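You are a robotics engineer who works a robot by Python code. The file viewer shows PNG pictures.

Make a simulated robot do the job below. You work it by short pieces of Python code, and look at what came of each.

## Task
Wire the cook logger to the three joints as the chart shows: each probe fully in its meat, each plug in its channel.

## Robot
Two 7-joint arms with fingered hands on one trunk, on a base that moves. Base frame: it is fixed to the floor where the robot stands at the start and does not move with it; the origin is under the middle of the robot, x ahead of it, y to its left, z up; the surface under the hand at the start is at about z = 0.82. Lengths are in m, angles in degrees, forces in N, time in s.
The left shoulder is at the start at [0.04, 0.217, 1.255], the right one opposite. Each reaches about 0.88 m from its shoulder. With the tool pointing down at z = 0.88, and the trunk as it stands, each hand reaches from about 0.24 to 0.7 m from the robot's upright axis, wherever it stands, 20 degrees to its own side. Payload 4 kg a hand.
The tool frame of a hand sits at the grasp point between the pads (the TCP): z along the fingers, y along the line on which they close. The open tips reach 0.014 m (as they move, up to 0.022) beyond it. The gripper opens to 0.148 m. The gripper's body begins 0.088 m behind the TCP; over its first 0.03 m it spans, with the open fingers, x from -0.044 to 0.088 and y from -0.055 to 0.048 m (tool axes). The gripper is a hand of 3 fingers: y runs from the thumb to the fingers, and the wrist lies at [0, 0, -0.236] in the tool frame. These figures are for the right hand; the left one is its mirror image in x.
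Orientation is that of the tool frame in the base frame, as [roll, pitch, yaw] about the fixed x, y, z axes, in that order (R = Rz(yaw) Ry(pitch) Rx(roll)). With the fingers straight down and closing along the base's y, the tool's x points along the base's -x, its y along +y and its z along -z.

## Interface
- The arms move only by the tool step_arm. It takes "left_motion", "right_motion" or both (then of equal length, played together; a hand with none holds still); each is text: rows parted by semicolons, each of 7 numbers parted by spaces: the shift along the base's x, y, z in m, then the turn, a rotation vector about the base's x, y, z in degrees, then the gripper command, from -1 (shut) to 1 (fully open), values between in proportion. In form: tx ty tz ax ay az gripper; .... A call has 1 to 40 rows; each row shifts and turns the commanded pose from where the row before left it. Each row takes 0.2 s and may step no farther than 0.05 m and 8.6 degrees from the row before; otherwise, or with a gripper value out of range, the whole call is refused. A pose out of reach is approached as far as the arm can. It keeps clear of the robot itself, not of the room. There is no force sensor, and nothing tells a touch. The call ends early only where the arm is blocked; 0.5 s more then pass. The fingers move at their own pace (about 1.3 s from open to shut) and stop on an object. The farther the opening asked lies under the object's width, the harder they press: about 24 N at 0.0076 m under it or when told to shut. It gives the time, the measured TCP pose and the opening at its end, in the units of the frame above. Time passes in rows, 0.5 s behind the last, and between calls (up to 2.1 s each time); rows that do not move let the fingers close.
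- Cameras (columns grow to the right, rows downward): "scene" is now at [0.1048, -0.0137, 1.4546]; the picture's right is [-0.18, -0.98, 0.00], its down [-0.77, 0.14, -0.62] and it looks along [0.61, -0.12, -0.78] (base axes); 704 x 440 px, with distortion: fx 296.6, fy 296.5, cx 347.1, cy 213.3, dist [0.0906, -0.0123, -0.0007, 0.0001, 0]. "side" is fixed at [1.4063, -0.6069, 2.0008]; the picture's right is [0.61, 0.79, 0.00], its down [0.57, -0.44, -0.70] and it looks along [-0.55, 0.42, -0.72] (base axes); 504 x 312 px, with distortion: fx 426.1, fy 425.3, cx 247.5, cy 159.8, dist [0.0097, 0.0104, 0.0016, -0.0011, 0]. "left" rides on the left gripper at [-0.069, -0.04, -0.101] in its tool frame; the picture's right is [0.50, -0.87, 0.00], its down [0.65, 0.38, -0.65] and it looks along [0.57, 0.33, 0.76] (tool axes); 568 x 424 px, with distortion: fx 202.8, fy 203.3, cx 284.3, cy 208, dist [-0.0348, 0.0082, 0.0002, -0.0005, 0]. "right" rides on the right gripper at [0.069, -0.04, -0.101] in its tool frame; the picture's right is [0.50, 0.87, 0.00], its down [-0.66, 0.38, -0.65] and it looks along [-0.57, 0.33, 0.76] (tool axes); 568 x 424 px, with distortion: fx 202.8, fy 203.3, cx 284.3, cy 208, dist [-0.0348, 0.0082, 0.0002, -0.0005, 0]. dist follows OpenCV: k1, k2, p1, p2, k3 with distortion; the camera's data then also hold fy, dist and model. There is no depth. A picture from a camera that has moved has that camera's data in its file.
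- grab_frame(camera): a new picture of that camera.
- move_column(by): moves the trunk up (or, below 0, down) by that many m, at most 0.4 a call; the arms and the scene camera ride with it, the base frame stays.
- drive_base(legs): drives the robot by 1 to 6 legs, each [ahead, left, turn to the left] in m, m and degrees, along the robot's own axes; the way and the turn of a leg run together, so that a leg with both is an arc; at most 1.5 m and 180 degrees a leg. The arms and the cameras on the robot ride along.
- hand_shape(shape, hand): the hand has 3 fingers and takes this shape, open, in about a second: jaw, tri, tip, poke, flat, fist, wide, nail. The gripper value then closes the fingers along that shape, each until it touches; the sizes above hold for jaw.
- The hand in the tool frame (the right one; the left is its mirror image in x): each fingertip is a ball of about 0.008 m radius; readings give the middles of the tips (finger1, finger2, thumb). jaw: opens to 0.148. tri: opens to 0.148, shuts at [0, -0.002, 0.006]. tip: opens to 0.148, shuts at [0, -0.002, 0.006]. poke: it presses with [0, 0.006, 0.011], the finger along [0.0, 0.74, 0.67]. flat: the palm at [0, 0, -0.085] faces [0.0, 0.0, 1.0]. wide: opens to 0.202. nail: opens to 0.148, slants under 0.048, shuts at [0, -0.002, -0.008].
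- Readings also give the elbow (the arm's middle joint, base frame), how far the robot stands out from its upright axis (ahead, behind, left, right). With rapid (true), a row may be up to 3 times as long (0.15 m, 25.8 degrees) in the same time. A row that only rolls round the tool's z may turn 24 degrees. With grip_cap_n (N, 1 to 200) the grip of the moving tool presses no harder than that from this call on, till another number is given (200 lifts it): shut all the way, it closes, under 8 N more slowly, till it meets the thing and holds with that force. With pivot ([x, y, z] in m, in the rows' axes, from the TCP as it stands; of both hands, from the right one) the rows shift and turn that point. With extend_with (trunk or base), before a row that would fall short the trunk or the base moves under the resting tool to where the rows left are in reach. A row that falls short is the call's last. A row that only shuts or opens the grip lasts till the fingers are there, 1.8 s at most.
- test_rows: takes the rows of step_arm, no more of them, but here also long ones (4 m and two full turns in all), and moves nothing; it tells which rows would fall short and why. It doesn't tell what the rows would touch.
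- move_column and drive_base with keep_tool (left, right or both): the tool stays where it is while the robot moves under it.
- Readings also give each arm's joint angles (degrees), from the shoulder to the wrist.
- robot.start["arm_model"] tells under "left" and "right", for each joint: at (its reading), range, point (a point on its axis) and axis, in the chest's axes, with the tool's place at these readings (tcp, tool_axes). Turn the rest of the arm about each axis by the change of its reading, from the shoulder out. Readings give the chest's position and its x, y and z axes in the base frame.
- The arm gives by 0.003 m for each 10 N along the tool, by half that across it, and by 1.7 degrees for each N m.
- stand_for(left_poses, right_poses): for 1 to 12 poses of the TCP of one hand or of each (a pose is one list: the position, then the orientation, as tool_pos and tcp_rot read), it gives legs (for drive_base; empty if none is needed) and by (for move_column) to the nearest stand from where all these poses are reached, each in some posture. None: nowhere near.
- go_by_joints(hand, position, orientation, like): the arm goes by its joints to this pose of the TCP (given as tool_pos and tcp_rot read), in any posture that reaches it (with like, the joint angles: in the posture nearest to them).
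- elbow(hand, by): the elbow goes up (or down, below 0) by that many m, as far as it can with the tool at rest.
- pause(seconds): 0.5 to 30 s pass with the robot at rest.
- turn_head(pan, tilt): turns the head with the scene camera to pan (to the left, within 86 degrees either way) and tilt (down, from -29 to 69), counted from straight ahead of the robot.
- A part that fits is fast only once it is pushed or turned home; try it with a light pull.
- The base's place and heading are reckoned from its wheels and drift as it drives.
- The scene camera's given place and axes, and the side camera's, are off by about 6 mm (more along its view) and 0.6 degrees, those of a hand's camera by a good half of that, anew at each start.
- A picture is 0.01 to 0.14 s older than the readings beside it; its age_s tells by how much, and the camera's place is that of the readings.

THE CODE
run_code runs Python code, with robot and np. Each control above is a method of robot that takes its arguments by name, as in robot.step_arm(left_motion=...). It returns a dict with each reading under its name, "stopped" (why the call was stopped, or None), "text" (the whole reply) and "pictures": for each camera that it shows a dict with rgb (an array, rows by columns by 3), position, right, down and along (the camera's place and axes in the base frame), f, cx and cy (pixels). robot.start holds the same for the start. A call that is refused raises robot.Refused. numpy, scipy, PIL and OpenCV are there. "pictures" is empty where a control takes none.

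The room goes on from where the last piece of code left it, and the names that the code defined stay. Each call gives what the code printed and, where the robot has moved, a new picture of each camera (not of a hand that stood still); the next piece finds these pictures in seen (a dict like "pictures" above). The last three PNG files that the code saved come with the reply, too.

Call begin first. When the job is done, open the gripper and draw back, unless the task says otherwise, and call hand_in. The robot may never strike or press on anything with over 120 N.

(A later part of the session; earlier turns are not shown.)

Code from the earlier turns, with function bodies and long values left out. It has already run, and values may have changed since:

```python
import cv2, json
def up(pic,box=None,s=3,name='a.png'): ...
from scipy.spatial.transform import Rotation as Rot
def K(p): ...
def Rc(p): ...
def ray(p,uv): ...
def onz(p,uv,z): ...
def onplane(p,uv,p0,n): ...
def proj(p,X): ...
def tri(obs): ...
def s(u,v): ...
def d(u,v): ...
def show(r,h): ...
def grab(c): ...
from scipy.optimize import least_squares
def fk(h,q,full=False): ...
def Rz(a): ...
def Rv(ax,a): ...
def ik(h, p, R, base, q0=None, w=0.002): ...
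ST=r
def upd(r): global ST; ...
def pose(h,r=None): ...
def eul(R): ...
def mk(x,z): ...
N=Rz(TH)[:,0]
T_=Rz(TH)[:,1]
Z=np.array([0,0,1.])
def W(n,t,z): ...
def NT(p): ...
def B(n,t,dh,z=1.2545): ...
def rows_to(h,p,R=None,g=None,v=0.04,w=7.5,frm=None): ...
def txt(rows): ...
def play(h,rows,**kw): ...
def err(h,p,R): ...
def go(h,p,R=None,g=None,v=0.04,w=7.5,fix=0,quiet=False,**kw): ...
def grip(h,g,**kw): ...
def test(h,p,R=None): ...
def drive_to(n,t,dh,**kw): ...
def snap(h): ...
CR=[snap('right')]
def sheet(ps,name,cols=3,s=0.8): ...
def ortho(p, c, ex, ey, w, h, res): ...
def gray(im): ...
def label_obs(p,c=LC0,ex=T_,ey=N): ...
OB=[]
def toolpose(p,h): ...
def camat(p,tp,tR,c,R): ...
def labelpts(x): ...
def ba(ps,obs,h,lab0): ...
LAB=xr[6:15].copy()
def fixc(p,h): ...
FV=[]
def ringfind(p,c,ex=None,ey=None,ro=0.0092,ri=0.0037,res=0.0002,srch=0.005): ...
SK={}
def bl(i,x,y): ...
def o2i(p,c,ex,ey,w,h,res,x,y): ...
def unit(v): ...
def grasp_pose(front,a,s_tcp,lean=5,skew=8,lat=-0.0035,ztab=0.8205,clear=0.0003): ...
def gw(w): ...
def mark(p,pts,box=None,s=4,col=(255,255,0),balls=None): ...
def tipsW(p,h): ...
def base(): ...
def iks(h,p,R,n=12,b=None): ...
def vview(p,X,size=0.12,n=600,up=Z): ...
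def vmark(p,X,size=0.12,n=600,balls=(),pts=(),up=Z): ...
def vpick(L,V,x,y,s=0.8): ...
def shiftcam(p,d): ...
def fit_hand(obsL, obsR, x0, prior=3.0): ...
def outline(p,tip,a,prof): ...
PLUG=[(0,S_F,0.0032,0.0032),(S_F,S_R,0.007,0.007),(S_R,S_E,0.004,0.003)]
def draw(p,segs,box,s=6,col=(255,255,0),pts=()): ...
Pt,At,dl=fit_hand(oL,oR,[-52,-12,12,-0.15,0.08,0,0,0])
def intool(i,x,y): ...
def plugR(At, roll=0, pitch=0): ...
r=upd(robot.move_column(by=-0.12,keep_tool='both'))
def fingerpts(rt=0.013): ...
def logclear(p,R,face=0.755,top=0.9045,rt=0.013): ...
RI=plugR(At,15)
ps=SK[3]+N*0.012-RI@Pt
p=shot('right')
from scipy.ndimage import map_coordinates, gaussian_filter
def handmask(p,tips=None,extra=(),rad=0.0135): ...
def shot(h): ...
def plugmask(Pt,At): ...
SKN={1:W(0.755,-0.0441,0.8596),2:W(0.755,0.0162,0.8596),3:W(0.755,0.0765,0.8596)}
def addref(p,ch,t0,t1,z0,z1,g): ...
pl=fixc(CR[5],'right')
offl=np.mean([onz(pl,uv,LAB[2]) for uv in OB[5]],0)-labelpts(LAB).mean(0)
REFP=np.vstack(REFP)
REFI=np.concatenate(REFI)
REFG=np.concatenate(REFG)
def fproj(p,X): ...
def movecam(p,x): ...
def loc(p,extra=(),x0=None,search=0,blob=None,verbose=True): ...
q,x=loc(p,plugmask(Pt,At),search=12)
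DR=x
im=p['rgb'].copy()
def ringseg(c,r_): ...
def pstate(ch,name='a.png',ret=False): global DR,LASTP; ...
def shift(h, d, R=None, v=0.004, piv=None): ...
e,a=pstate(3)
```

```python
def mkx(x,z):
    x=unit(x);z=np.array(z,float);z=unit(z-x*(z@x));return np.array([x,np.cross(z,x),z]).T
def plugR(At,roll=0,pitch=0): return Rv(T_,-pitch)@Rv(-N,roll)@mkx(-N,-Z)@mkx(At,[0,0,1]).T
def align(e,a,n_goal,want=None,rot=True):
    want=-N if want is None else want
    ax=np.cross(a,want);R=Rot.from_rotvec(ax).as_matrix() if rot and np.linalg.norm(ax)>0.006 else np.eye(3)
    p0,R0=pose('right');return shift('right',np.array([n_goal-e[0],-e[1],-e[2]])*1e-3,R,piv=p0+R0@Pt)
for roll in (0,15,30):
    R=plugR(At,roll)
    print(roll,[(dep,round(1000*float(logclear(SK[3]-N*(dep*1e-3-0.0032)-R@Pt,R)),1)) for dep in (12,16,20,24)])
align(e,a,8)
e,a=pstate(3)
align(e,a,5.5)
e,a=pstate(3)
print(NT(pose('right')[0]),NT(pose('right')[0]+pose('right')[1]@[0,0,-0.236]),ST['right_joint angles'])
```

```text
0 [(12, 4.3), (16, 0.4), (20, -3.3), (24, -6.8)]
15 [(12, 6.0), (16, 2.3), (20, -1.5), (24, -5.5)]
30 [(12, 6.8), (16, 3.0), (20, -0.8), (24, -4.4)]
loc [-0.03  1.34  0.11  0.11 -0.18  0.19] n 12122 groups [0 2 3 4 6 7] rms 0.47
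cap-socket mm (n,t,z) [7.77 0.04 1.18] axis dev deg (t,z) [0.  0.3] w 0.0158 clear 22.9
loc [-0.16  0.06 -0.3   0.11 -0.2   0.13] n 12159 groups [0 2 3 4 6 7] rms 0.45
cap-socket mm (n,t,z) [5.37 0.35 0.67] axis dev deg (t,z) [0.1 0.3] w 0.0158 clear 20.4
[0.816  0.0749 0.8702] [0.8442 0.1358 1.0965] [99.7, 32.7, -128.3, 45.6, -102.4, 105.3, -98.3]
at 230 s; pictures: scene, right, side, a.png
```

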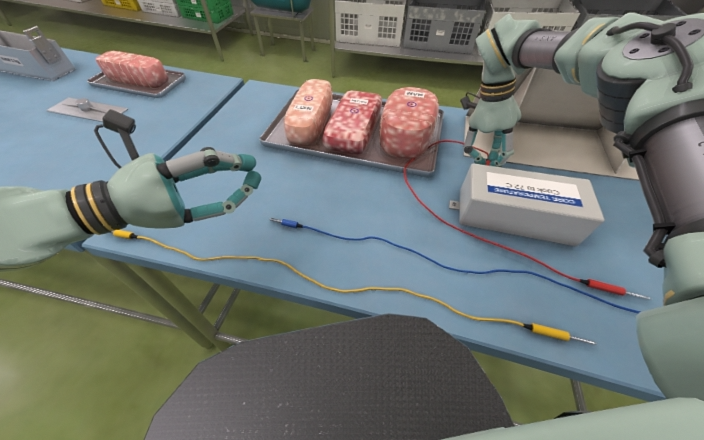

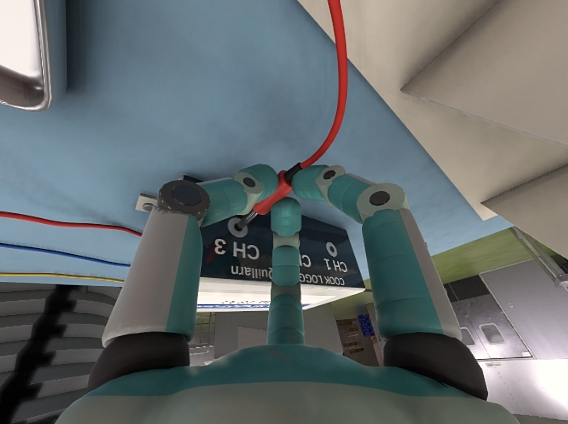

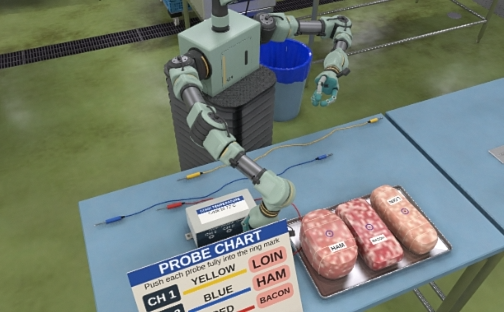

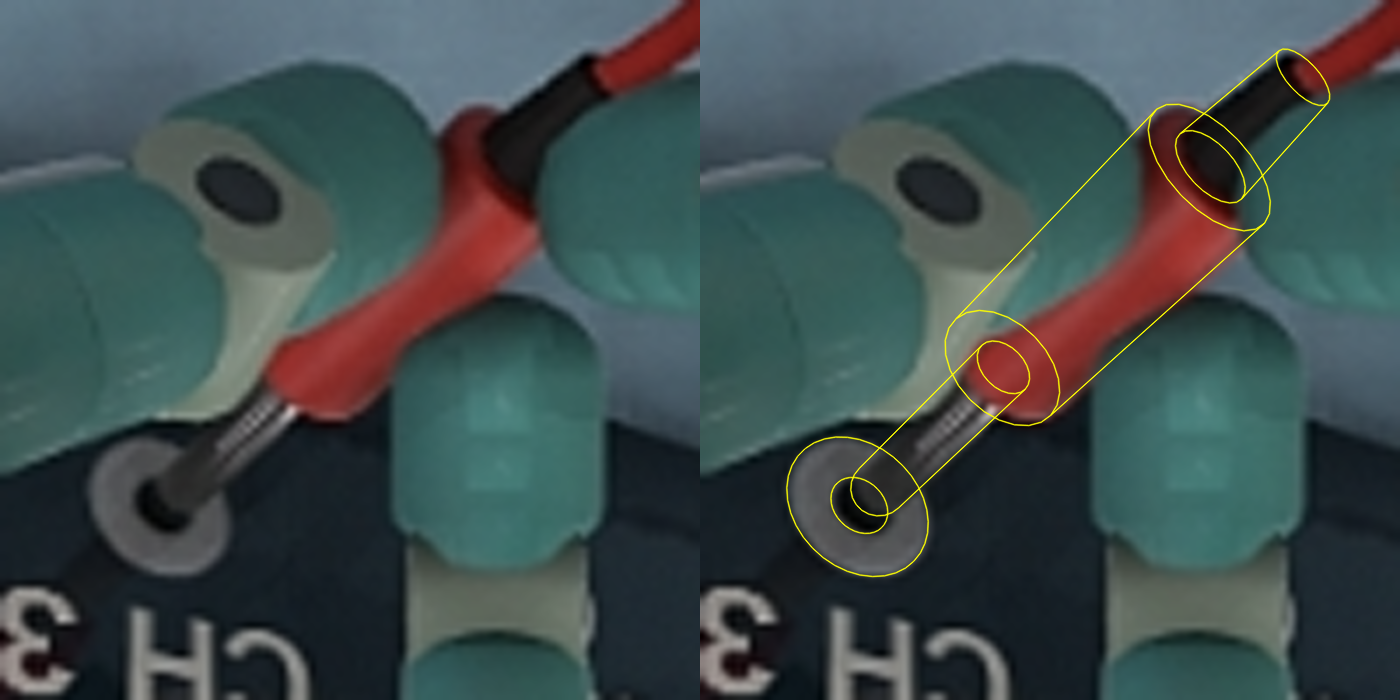

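```python
ims=[]
for goal in (1.5,-3):
    align(e*[1,0.7,0.7],a,goal,rot=False)
    e,a,im=pstate(3,None,True);ims+=im
sheet(ims,'a.png',2,1)
```

```text
loc [ 0.53  1.69 -0.8   0.12 -0.32  0.05] n 12529 groups [0 1 2 3 4 6 7] rms 0.49
cap-socket mm (n,t,z) [1.15 0.71 0.34] axis dev deg (t,z) [0.1 0.1] w 0.0158 clear 16.0
loc [ 0.13  0.76 -0.06  0.09 -0.31  0.13] n 13179 groups [0 1 2 3 4 5 6 7] rms 0.51
cap-socket mm (n,t,z) [-2.59 -0.17 -0.23] axis dev deg (t,z) [0.1 0.1] w 0.0158 clear 12.3
at 232 s; pictures: scene, right, side, a.png
```

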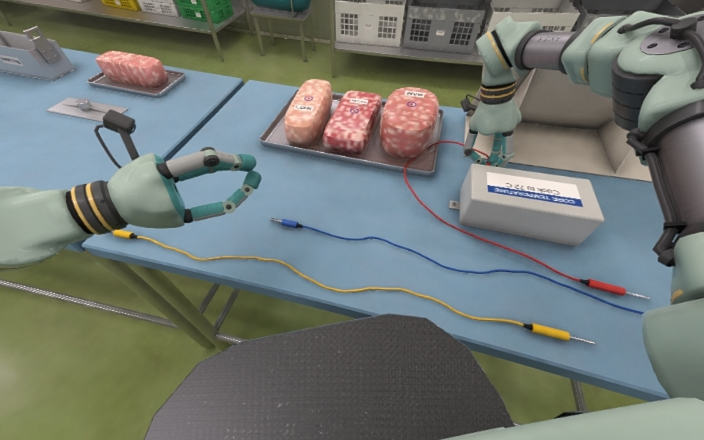

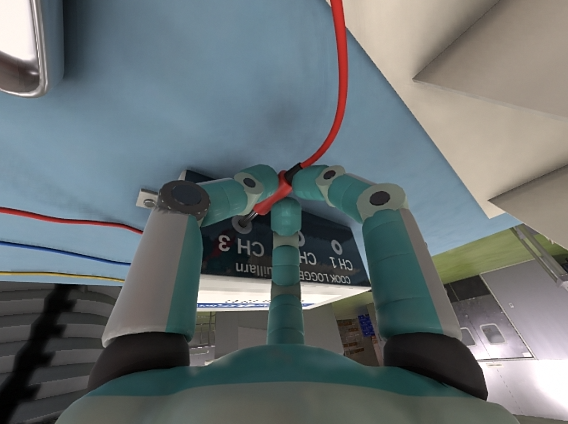

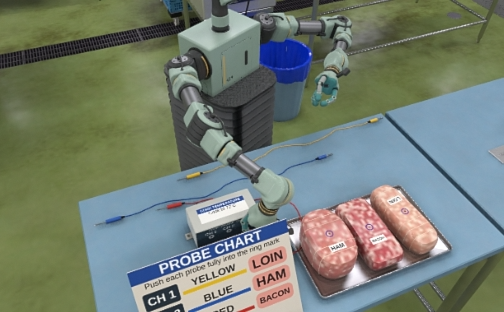

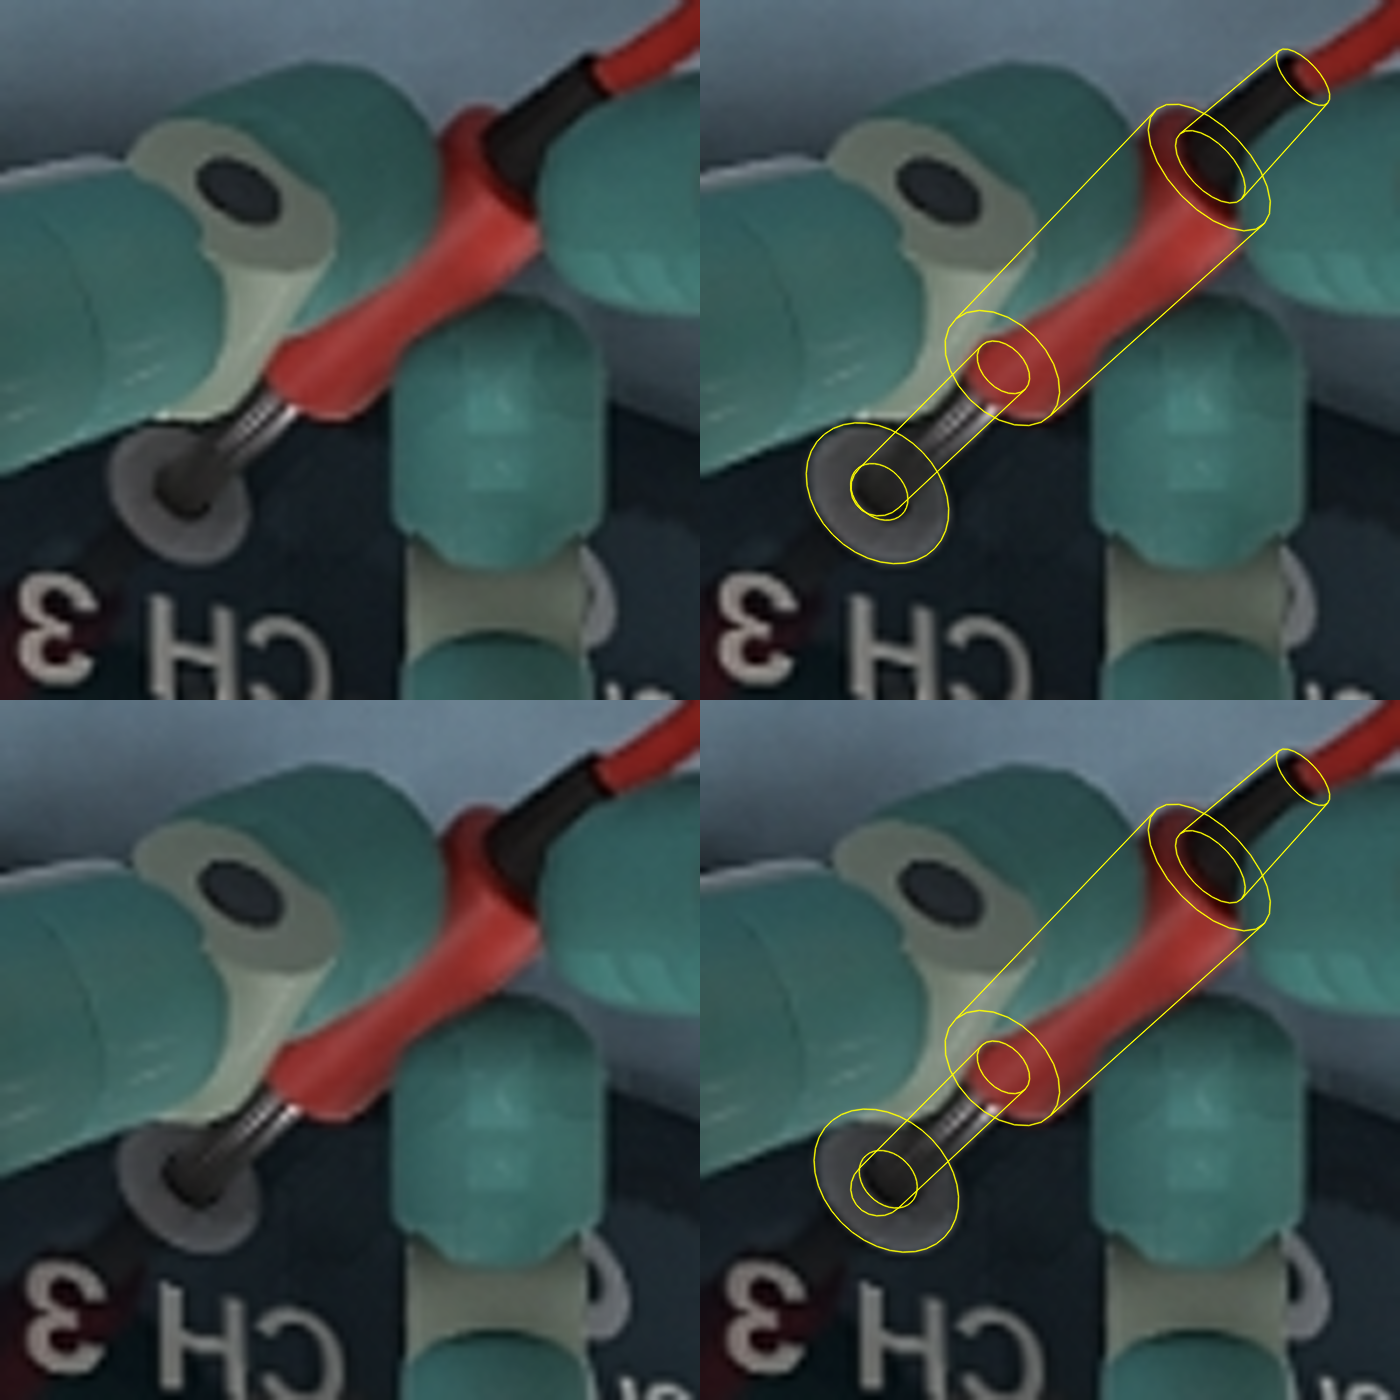

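```python
ims=[]
for goal in (-7,):
    align(e*[1,0.5,0.5],a,goal,rot=False)
    e,a,im=pstate(3,None,True);ims+=im;show(ST,'right')
sheet(ims,'a.png',2,1)
```

```text
loc [ 0.43  1.75 -0.17  0.14 -0.25  0.15] n 13576 groups [0 1 2 3 4 5 6 7] rms 0.45
cap-socket mm (n,t,z) [-6.88  0.53 -0.6 ] axis dev deg (t,z) [0.  0.2] w 0.0158 clear 8.1
right jaw w 0.0158 [[0.011, 0.0069, 0.0047], [-0.0106, 0.0075, 0.0034], [0.0001, -0.0137, 0.0051]]
at 232 s; pictures: scene, right, side, a.png
```

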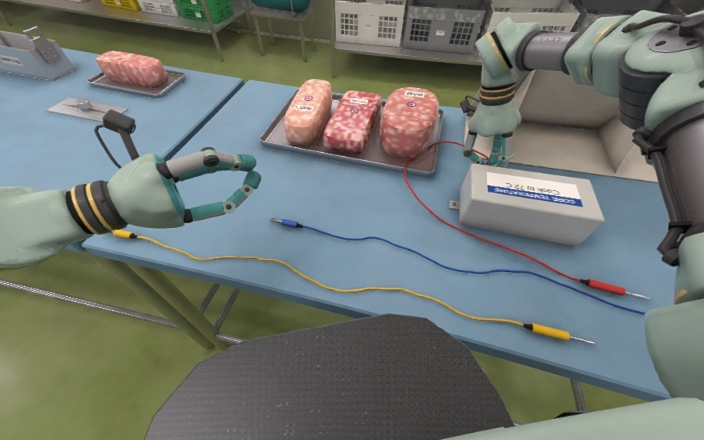

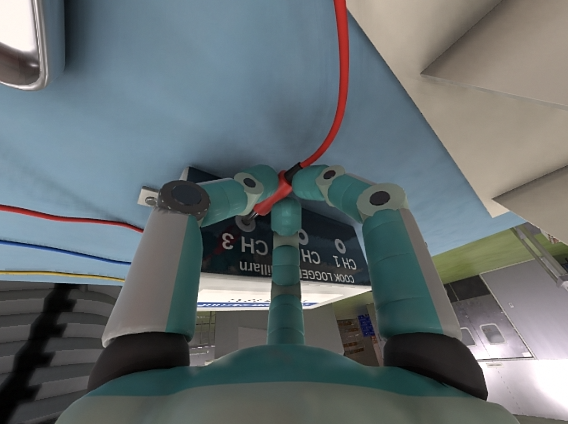

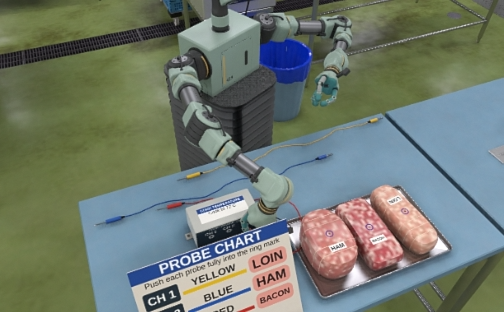

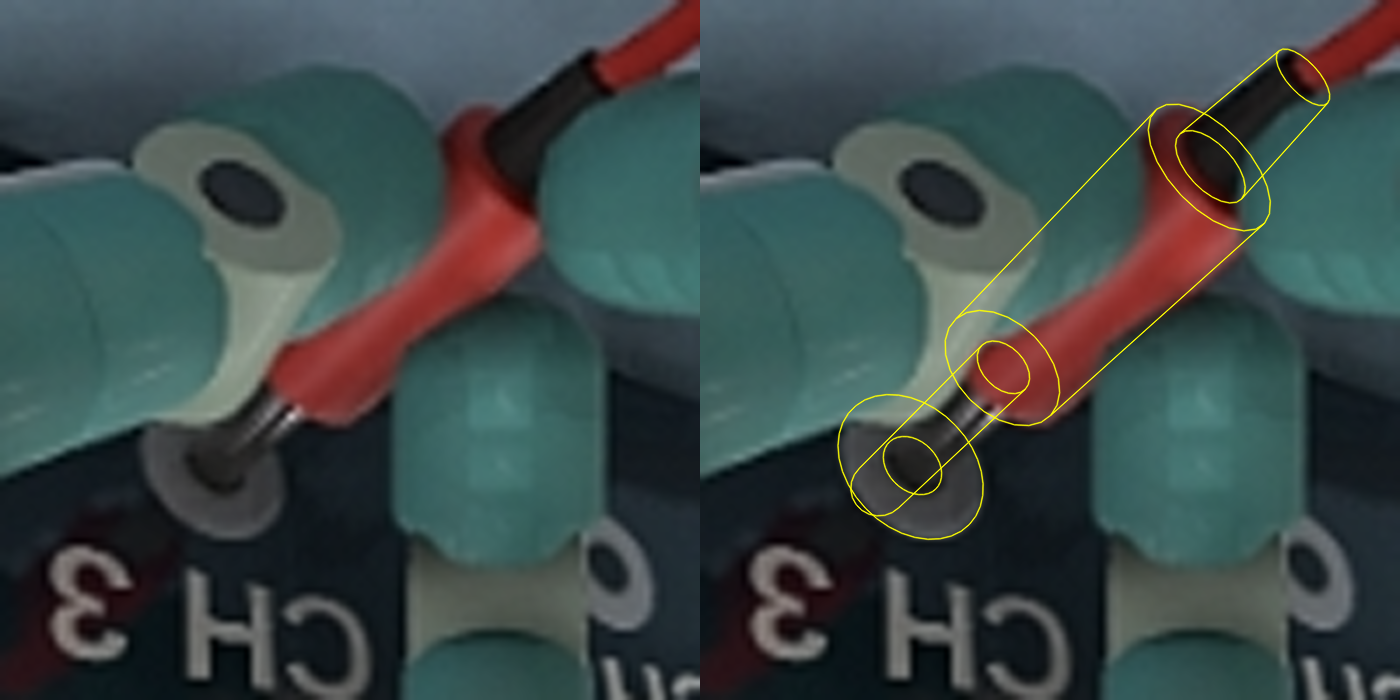

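```python
ims=[]
for goal in (-11.5,-15.5):
    align((e+[0,0.2,-0.3])*[1,0.7,0.7],a,goal,rot=False)
    e,a,im=pstate(3,None,True);ims+=im;show(ST,'right')
sheet(ims,'a.png',2,1)
```

```text
loc [ 0.16  0.52 -1.36  0.03 -0.15  0.29] n 13324 groups [0 1 2 3 4 5 6 7] rms 0.52
cap-socket mm (n,t,z) [-10.71  -1.1   -0.46] axis dev deg (t,z) [-0.1  0.1] w 0.016 clear 4.5
right jaw w 0.016 [[0.011, 0.0069, 0.0047], [-0.0099, 0.0075, 0.004], [0.0001, -0.0137, 0.0051]]
loc [ 0.43  1.49 -0.07  0.04 -0.24  0.12] n 13826 groups [0 1 2 3 4 5 6 7] rms 0.45
cap-socket mm (n,t,z) [-15.07   0.02   0.66] axis dev deg (t,z) [0.1 0.1] w 0.0137 clear 0.5
right jaw w 0.0137 [[0.0107, 0.0061, 0.0053], [-0.0105, 0.0064, 0.0055], [-0.0007, -0.0142, 0.0066]]
at 234 s; pictures: scene, right, side, a.png
```

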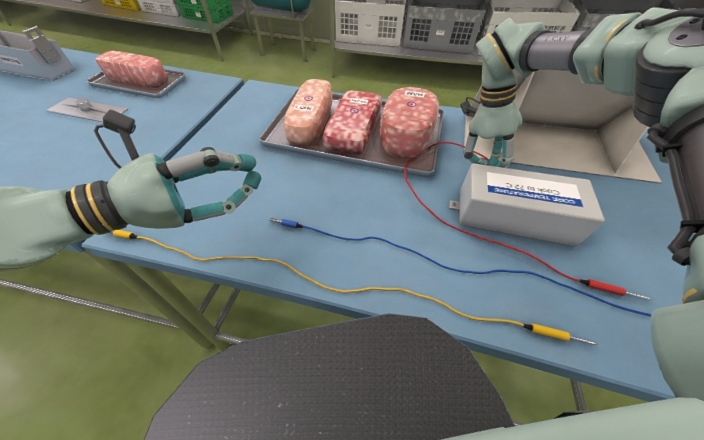

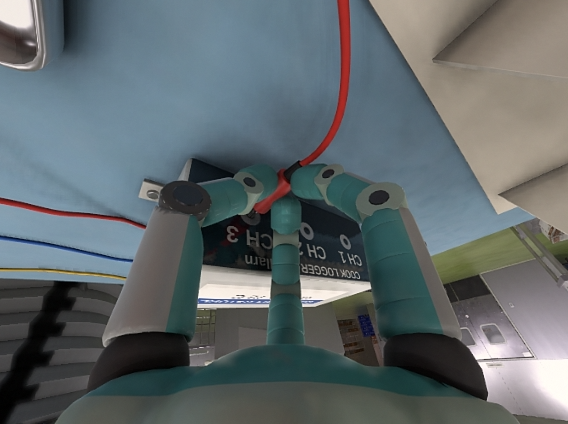

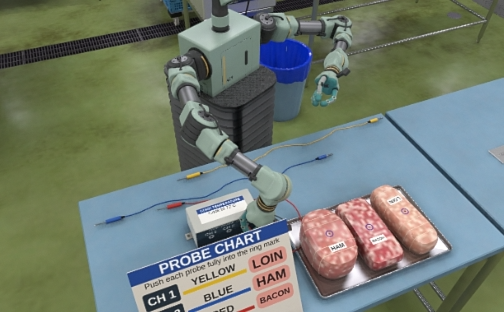

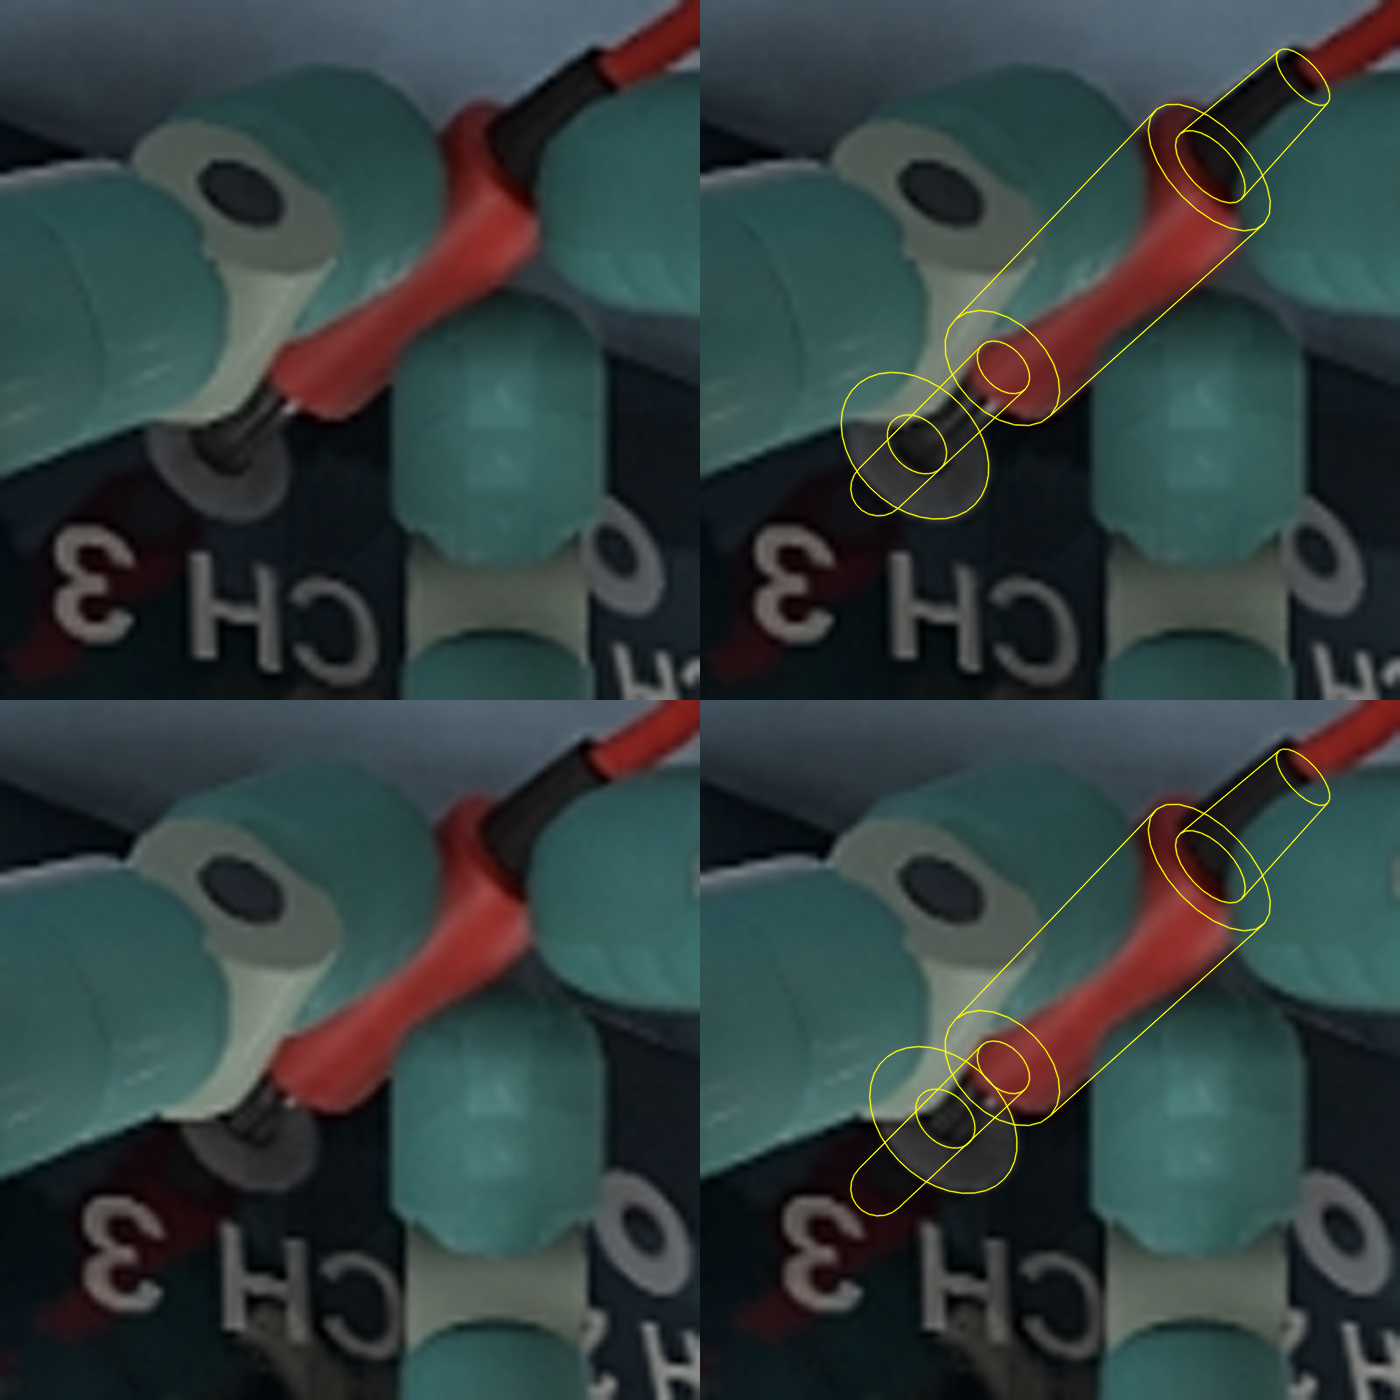

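```python
grip('right',gw(0.024))
play('right',[np.r_[W(0.0015,0,0.001),0,0,0,gw(0.028)],np.r_[W(0.002,0,0.003),0,0,0,gw(0.034)],np.r_[W(0.002,0,0.006),0,0,0,gw(0.04)]])
def sstate(ch,s_in,box=(205,135,325,255),sc=6):
    global DR,LASTP
    c=SKN[ch]-N*s_in
    p=shot('right');blob=np.zeros(p['rgb'].shape[:2],np.uint8);q0=movecam(p,DR)
    for k_ in SKN:
        if k_==ch or k_ in DONE:
            for s_ in np.arange(0,0.07,0.004):
                X=SKN[k_]+N*s_;cv2.circle(blob,tuple(proj(q0,X).round().astype(int).tolist()),int(203*0.0085/((X-q0['position'])@q0['along']))+2,1,-1)
    q,x=loc(p,blob=blob);DR=x;LASTP=q
    segs=outline(q,c,-N,PLUG)+[ringseg(SKN[ch],0.0092)]
    return [mark(q,[],box,sc),draw(q,segs,box,sc)]
DONE=[]
ims=sstate(3,0.0145)
sheet(ims,'a.png',2,1)
```

```text
right jaw w 0.023 [[0.015, 0.0086, 0.0045], [-0.0142, 0.0088, 0.0049], [-0.0006, -0.0194, 0.0061]]
loc [ 0.07  1.68  0.01  0.02 -0.2   0.1 ] n 14703 groups [0 1 2 3 4 5 6 7] rms 0.44
at 237 s; pictures: scene, right, side, a.png
```

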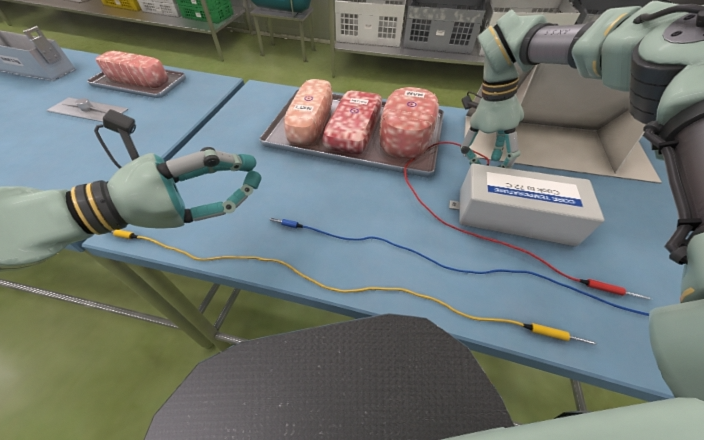

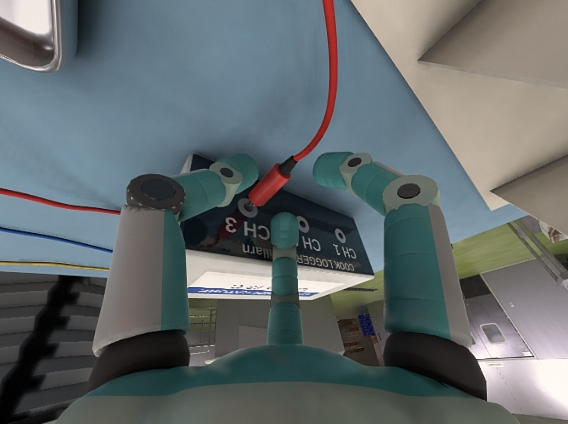

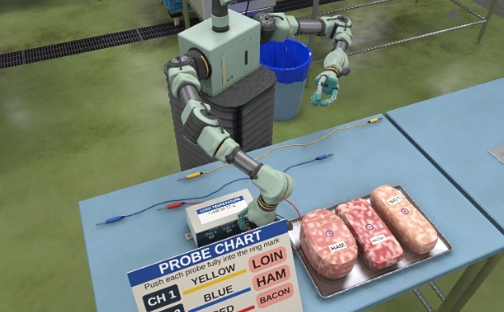

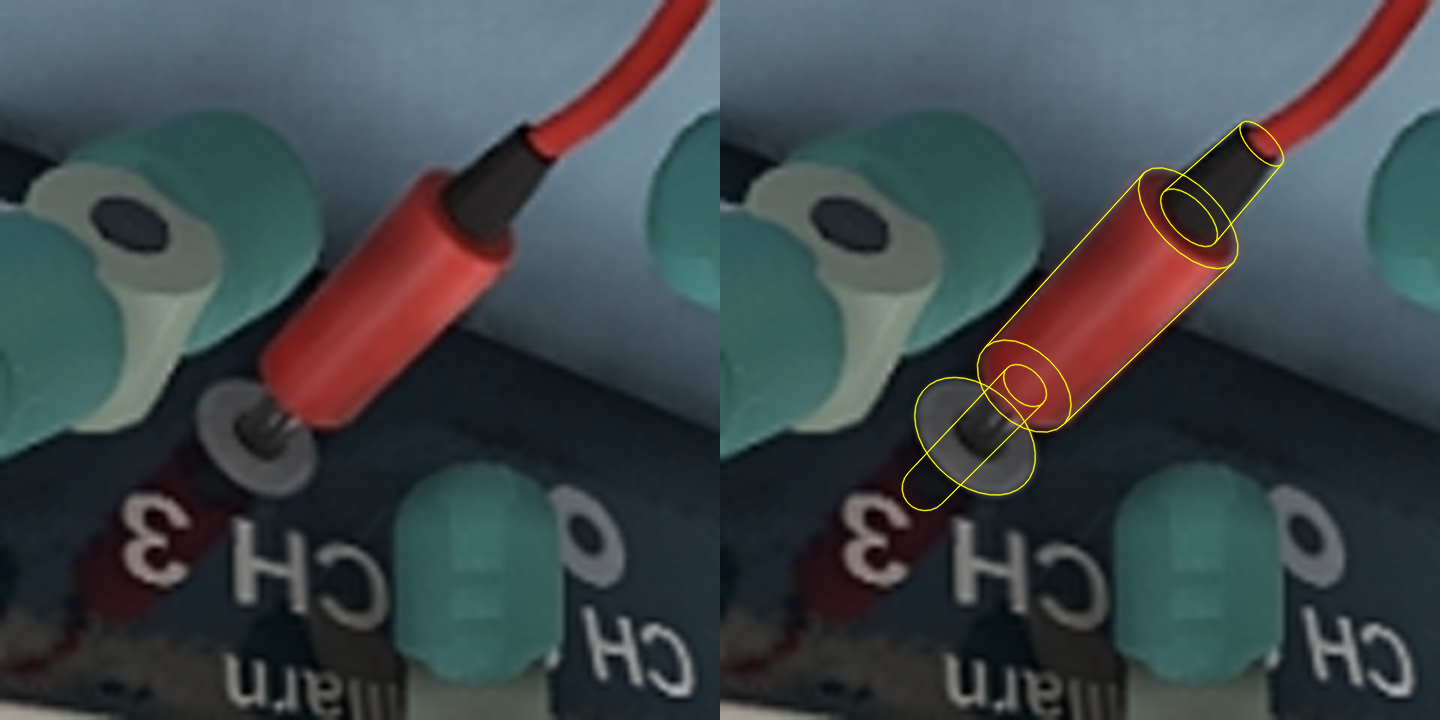

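```python
def toOdo(X,x=None):
    x=DR if x is None else x
    R=Rot.from_rotvec(x[3:6],degrees=True).as_matrix();return SKN[2]+R.T@(X-SKN[2]-W(*x[:3])*1e-3)
RPUSH=mkx(-N,-Z)@mkx([-0.866,-0.5,0],[0,0,1]).T
def push_pose(ch,gap): return toOdo(SKN[ch]+N*(gap+0.0345+0.0085+0.006)+Z*0.006)
pp=push_pose(3,0.0123)
go('right',pp+[0,0,0.025],RPUSH,g=gw(0.032),v=0.015,w=5)
go('right',pp+[0,0,0.008],RPUSH,v=0.008)
ims=sstate(3,0.0145)
print('tcp rel socket',NT(LASTP['tp']-SKN[3]))
d=toOdo(SKN[3]+N*(0.0123+0.049)+Z*0.006)-toOdo(LASTP['tp'])
shift('right',NT(d))
ims+=sstate(3,0.0145);print('tcp rel socket',NT(LASTP['tp']-SKN[3]))
sheet(ims,'a.png',2,1)
```

```text
right at NT [0.8146 0.0745 0.8907] err mm [ 1.8  0.2 -0.4] deg [0.1 0.4 0. ] w 0.033 q [104.4, 46.6, -120.2, 63.3, -99.5, 91.7, -110.1]
right at NT [0.8178 0.0741 0.8728] err mm [-1.4  0.6  0.5] deg [ 0.1 -0.2  0. ] w 0.033 q [101.9, 45.8, -119.8, 61.2, -98.9, 90.5, -110.8]
loc [ 0.69  0.56 -0.44 -0.   -0.09  0.36] n 7722 groups [1 2 3 4 5 6 7] rms 0.3
tcp rel socket [ 0.0624 -0.0007  0.0131]
loc [-0.15  0.27 -0.49  0.03 -0.14  0.32] n 6426 groups [1 2 3 4 6 7] rms 0.28
tcp rel socket [0.0615 0.0001 0.0061]
at 240 s; pictures: scene, right, side, a.png
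```

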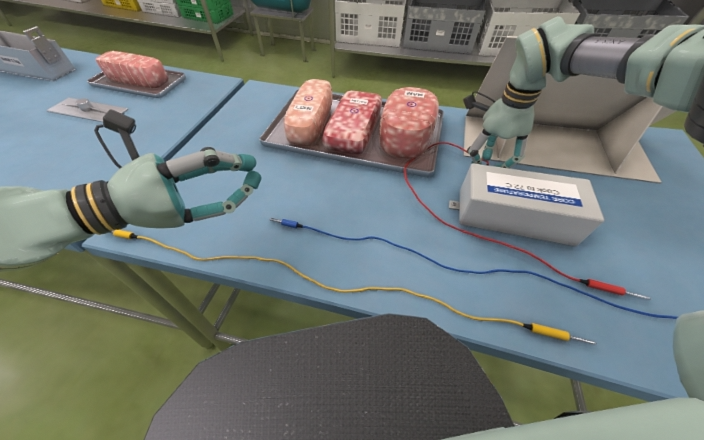

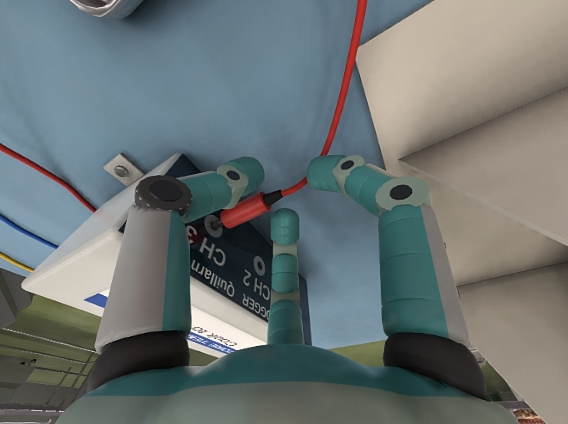

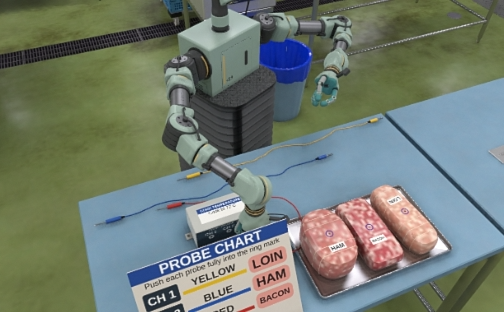

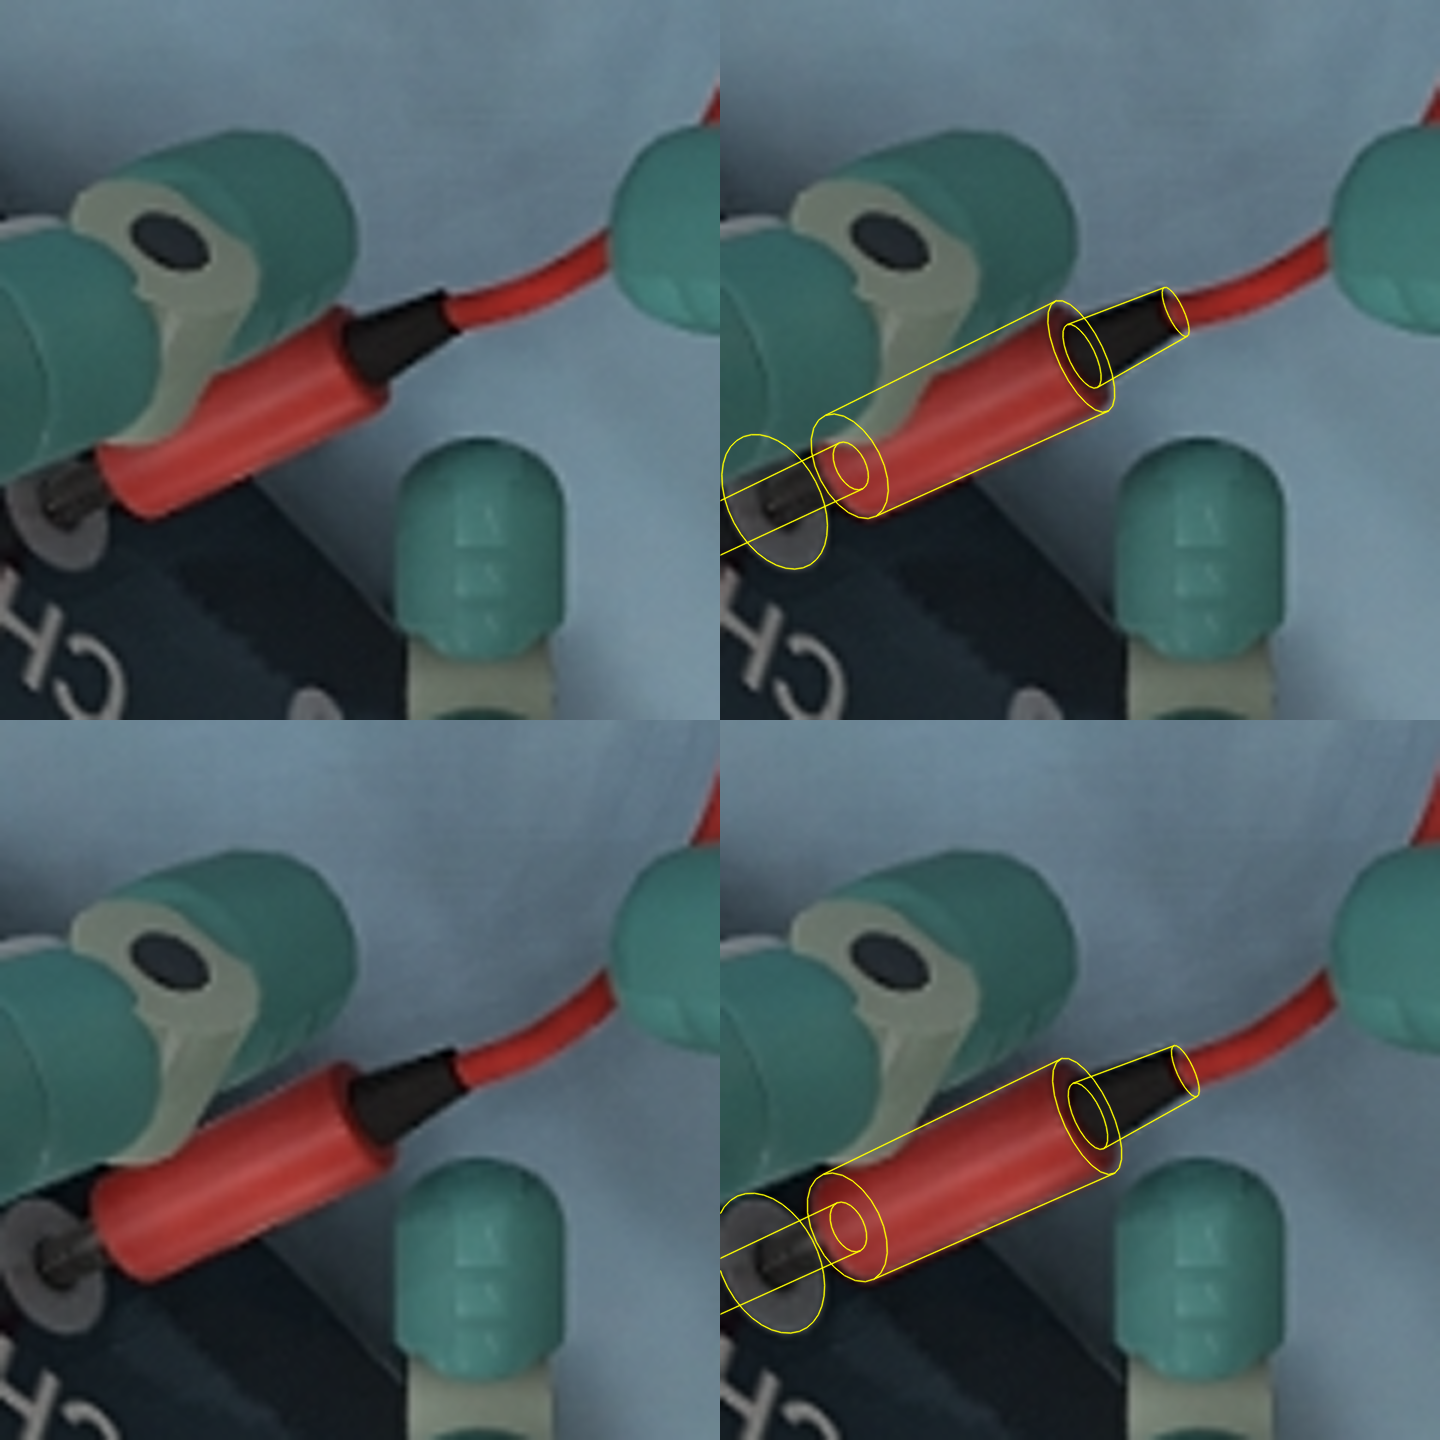

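```python
grip('right',gw(0.006))
ims=sstate(3,0.0145);print('tcp rel socket',NT(LASTP['tp']-SKN[3]))
e=NT(LASTP['tp']-SKN[3])
shift('right',[-0.008,-0.5*e[1],0.5*(0.006-e[2])],v=0.002);show(ST,'right')
ims+=sstate(3,0.0215);print('tcp rel socket',NT(LASTP['tp']-SKN[3]))
sheet(ims,'a.png',2,1)
```

```text
right jaw w 0.0116 [[0.0061, 0.0039, 0.0031], [-0.0072, 0.0055, 0.0041], [-0.0003, -0.01, 0.0043]]
loc [-0.21  0.19 -0.21 -0.09 -0.23  0.42] n 7413 groups [1 2 3 4 6 7] rms 0.42
tcp rel socket [ 0.0613 -0.0003  0.0061]
right jaw w 0.0113 [[0.0072, 0.0037, 0.0036], [-0.0079, 0.0053, 0.0043], [-0.0001, -0.0092, 0.0033]]
loc [ 0.81  0.29 -1.33  0.05 -0.2   0.31] n 6291 groups [1 2 3 4 6 7] rms 0.27
tcp rel socket [ 0.0577 -0.0002  0.006 ]
at 243 s; pictures: scene, right, side, a.png
```

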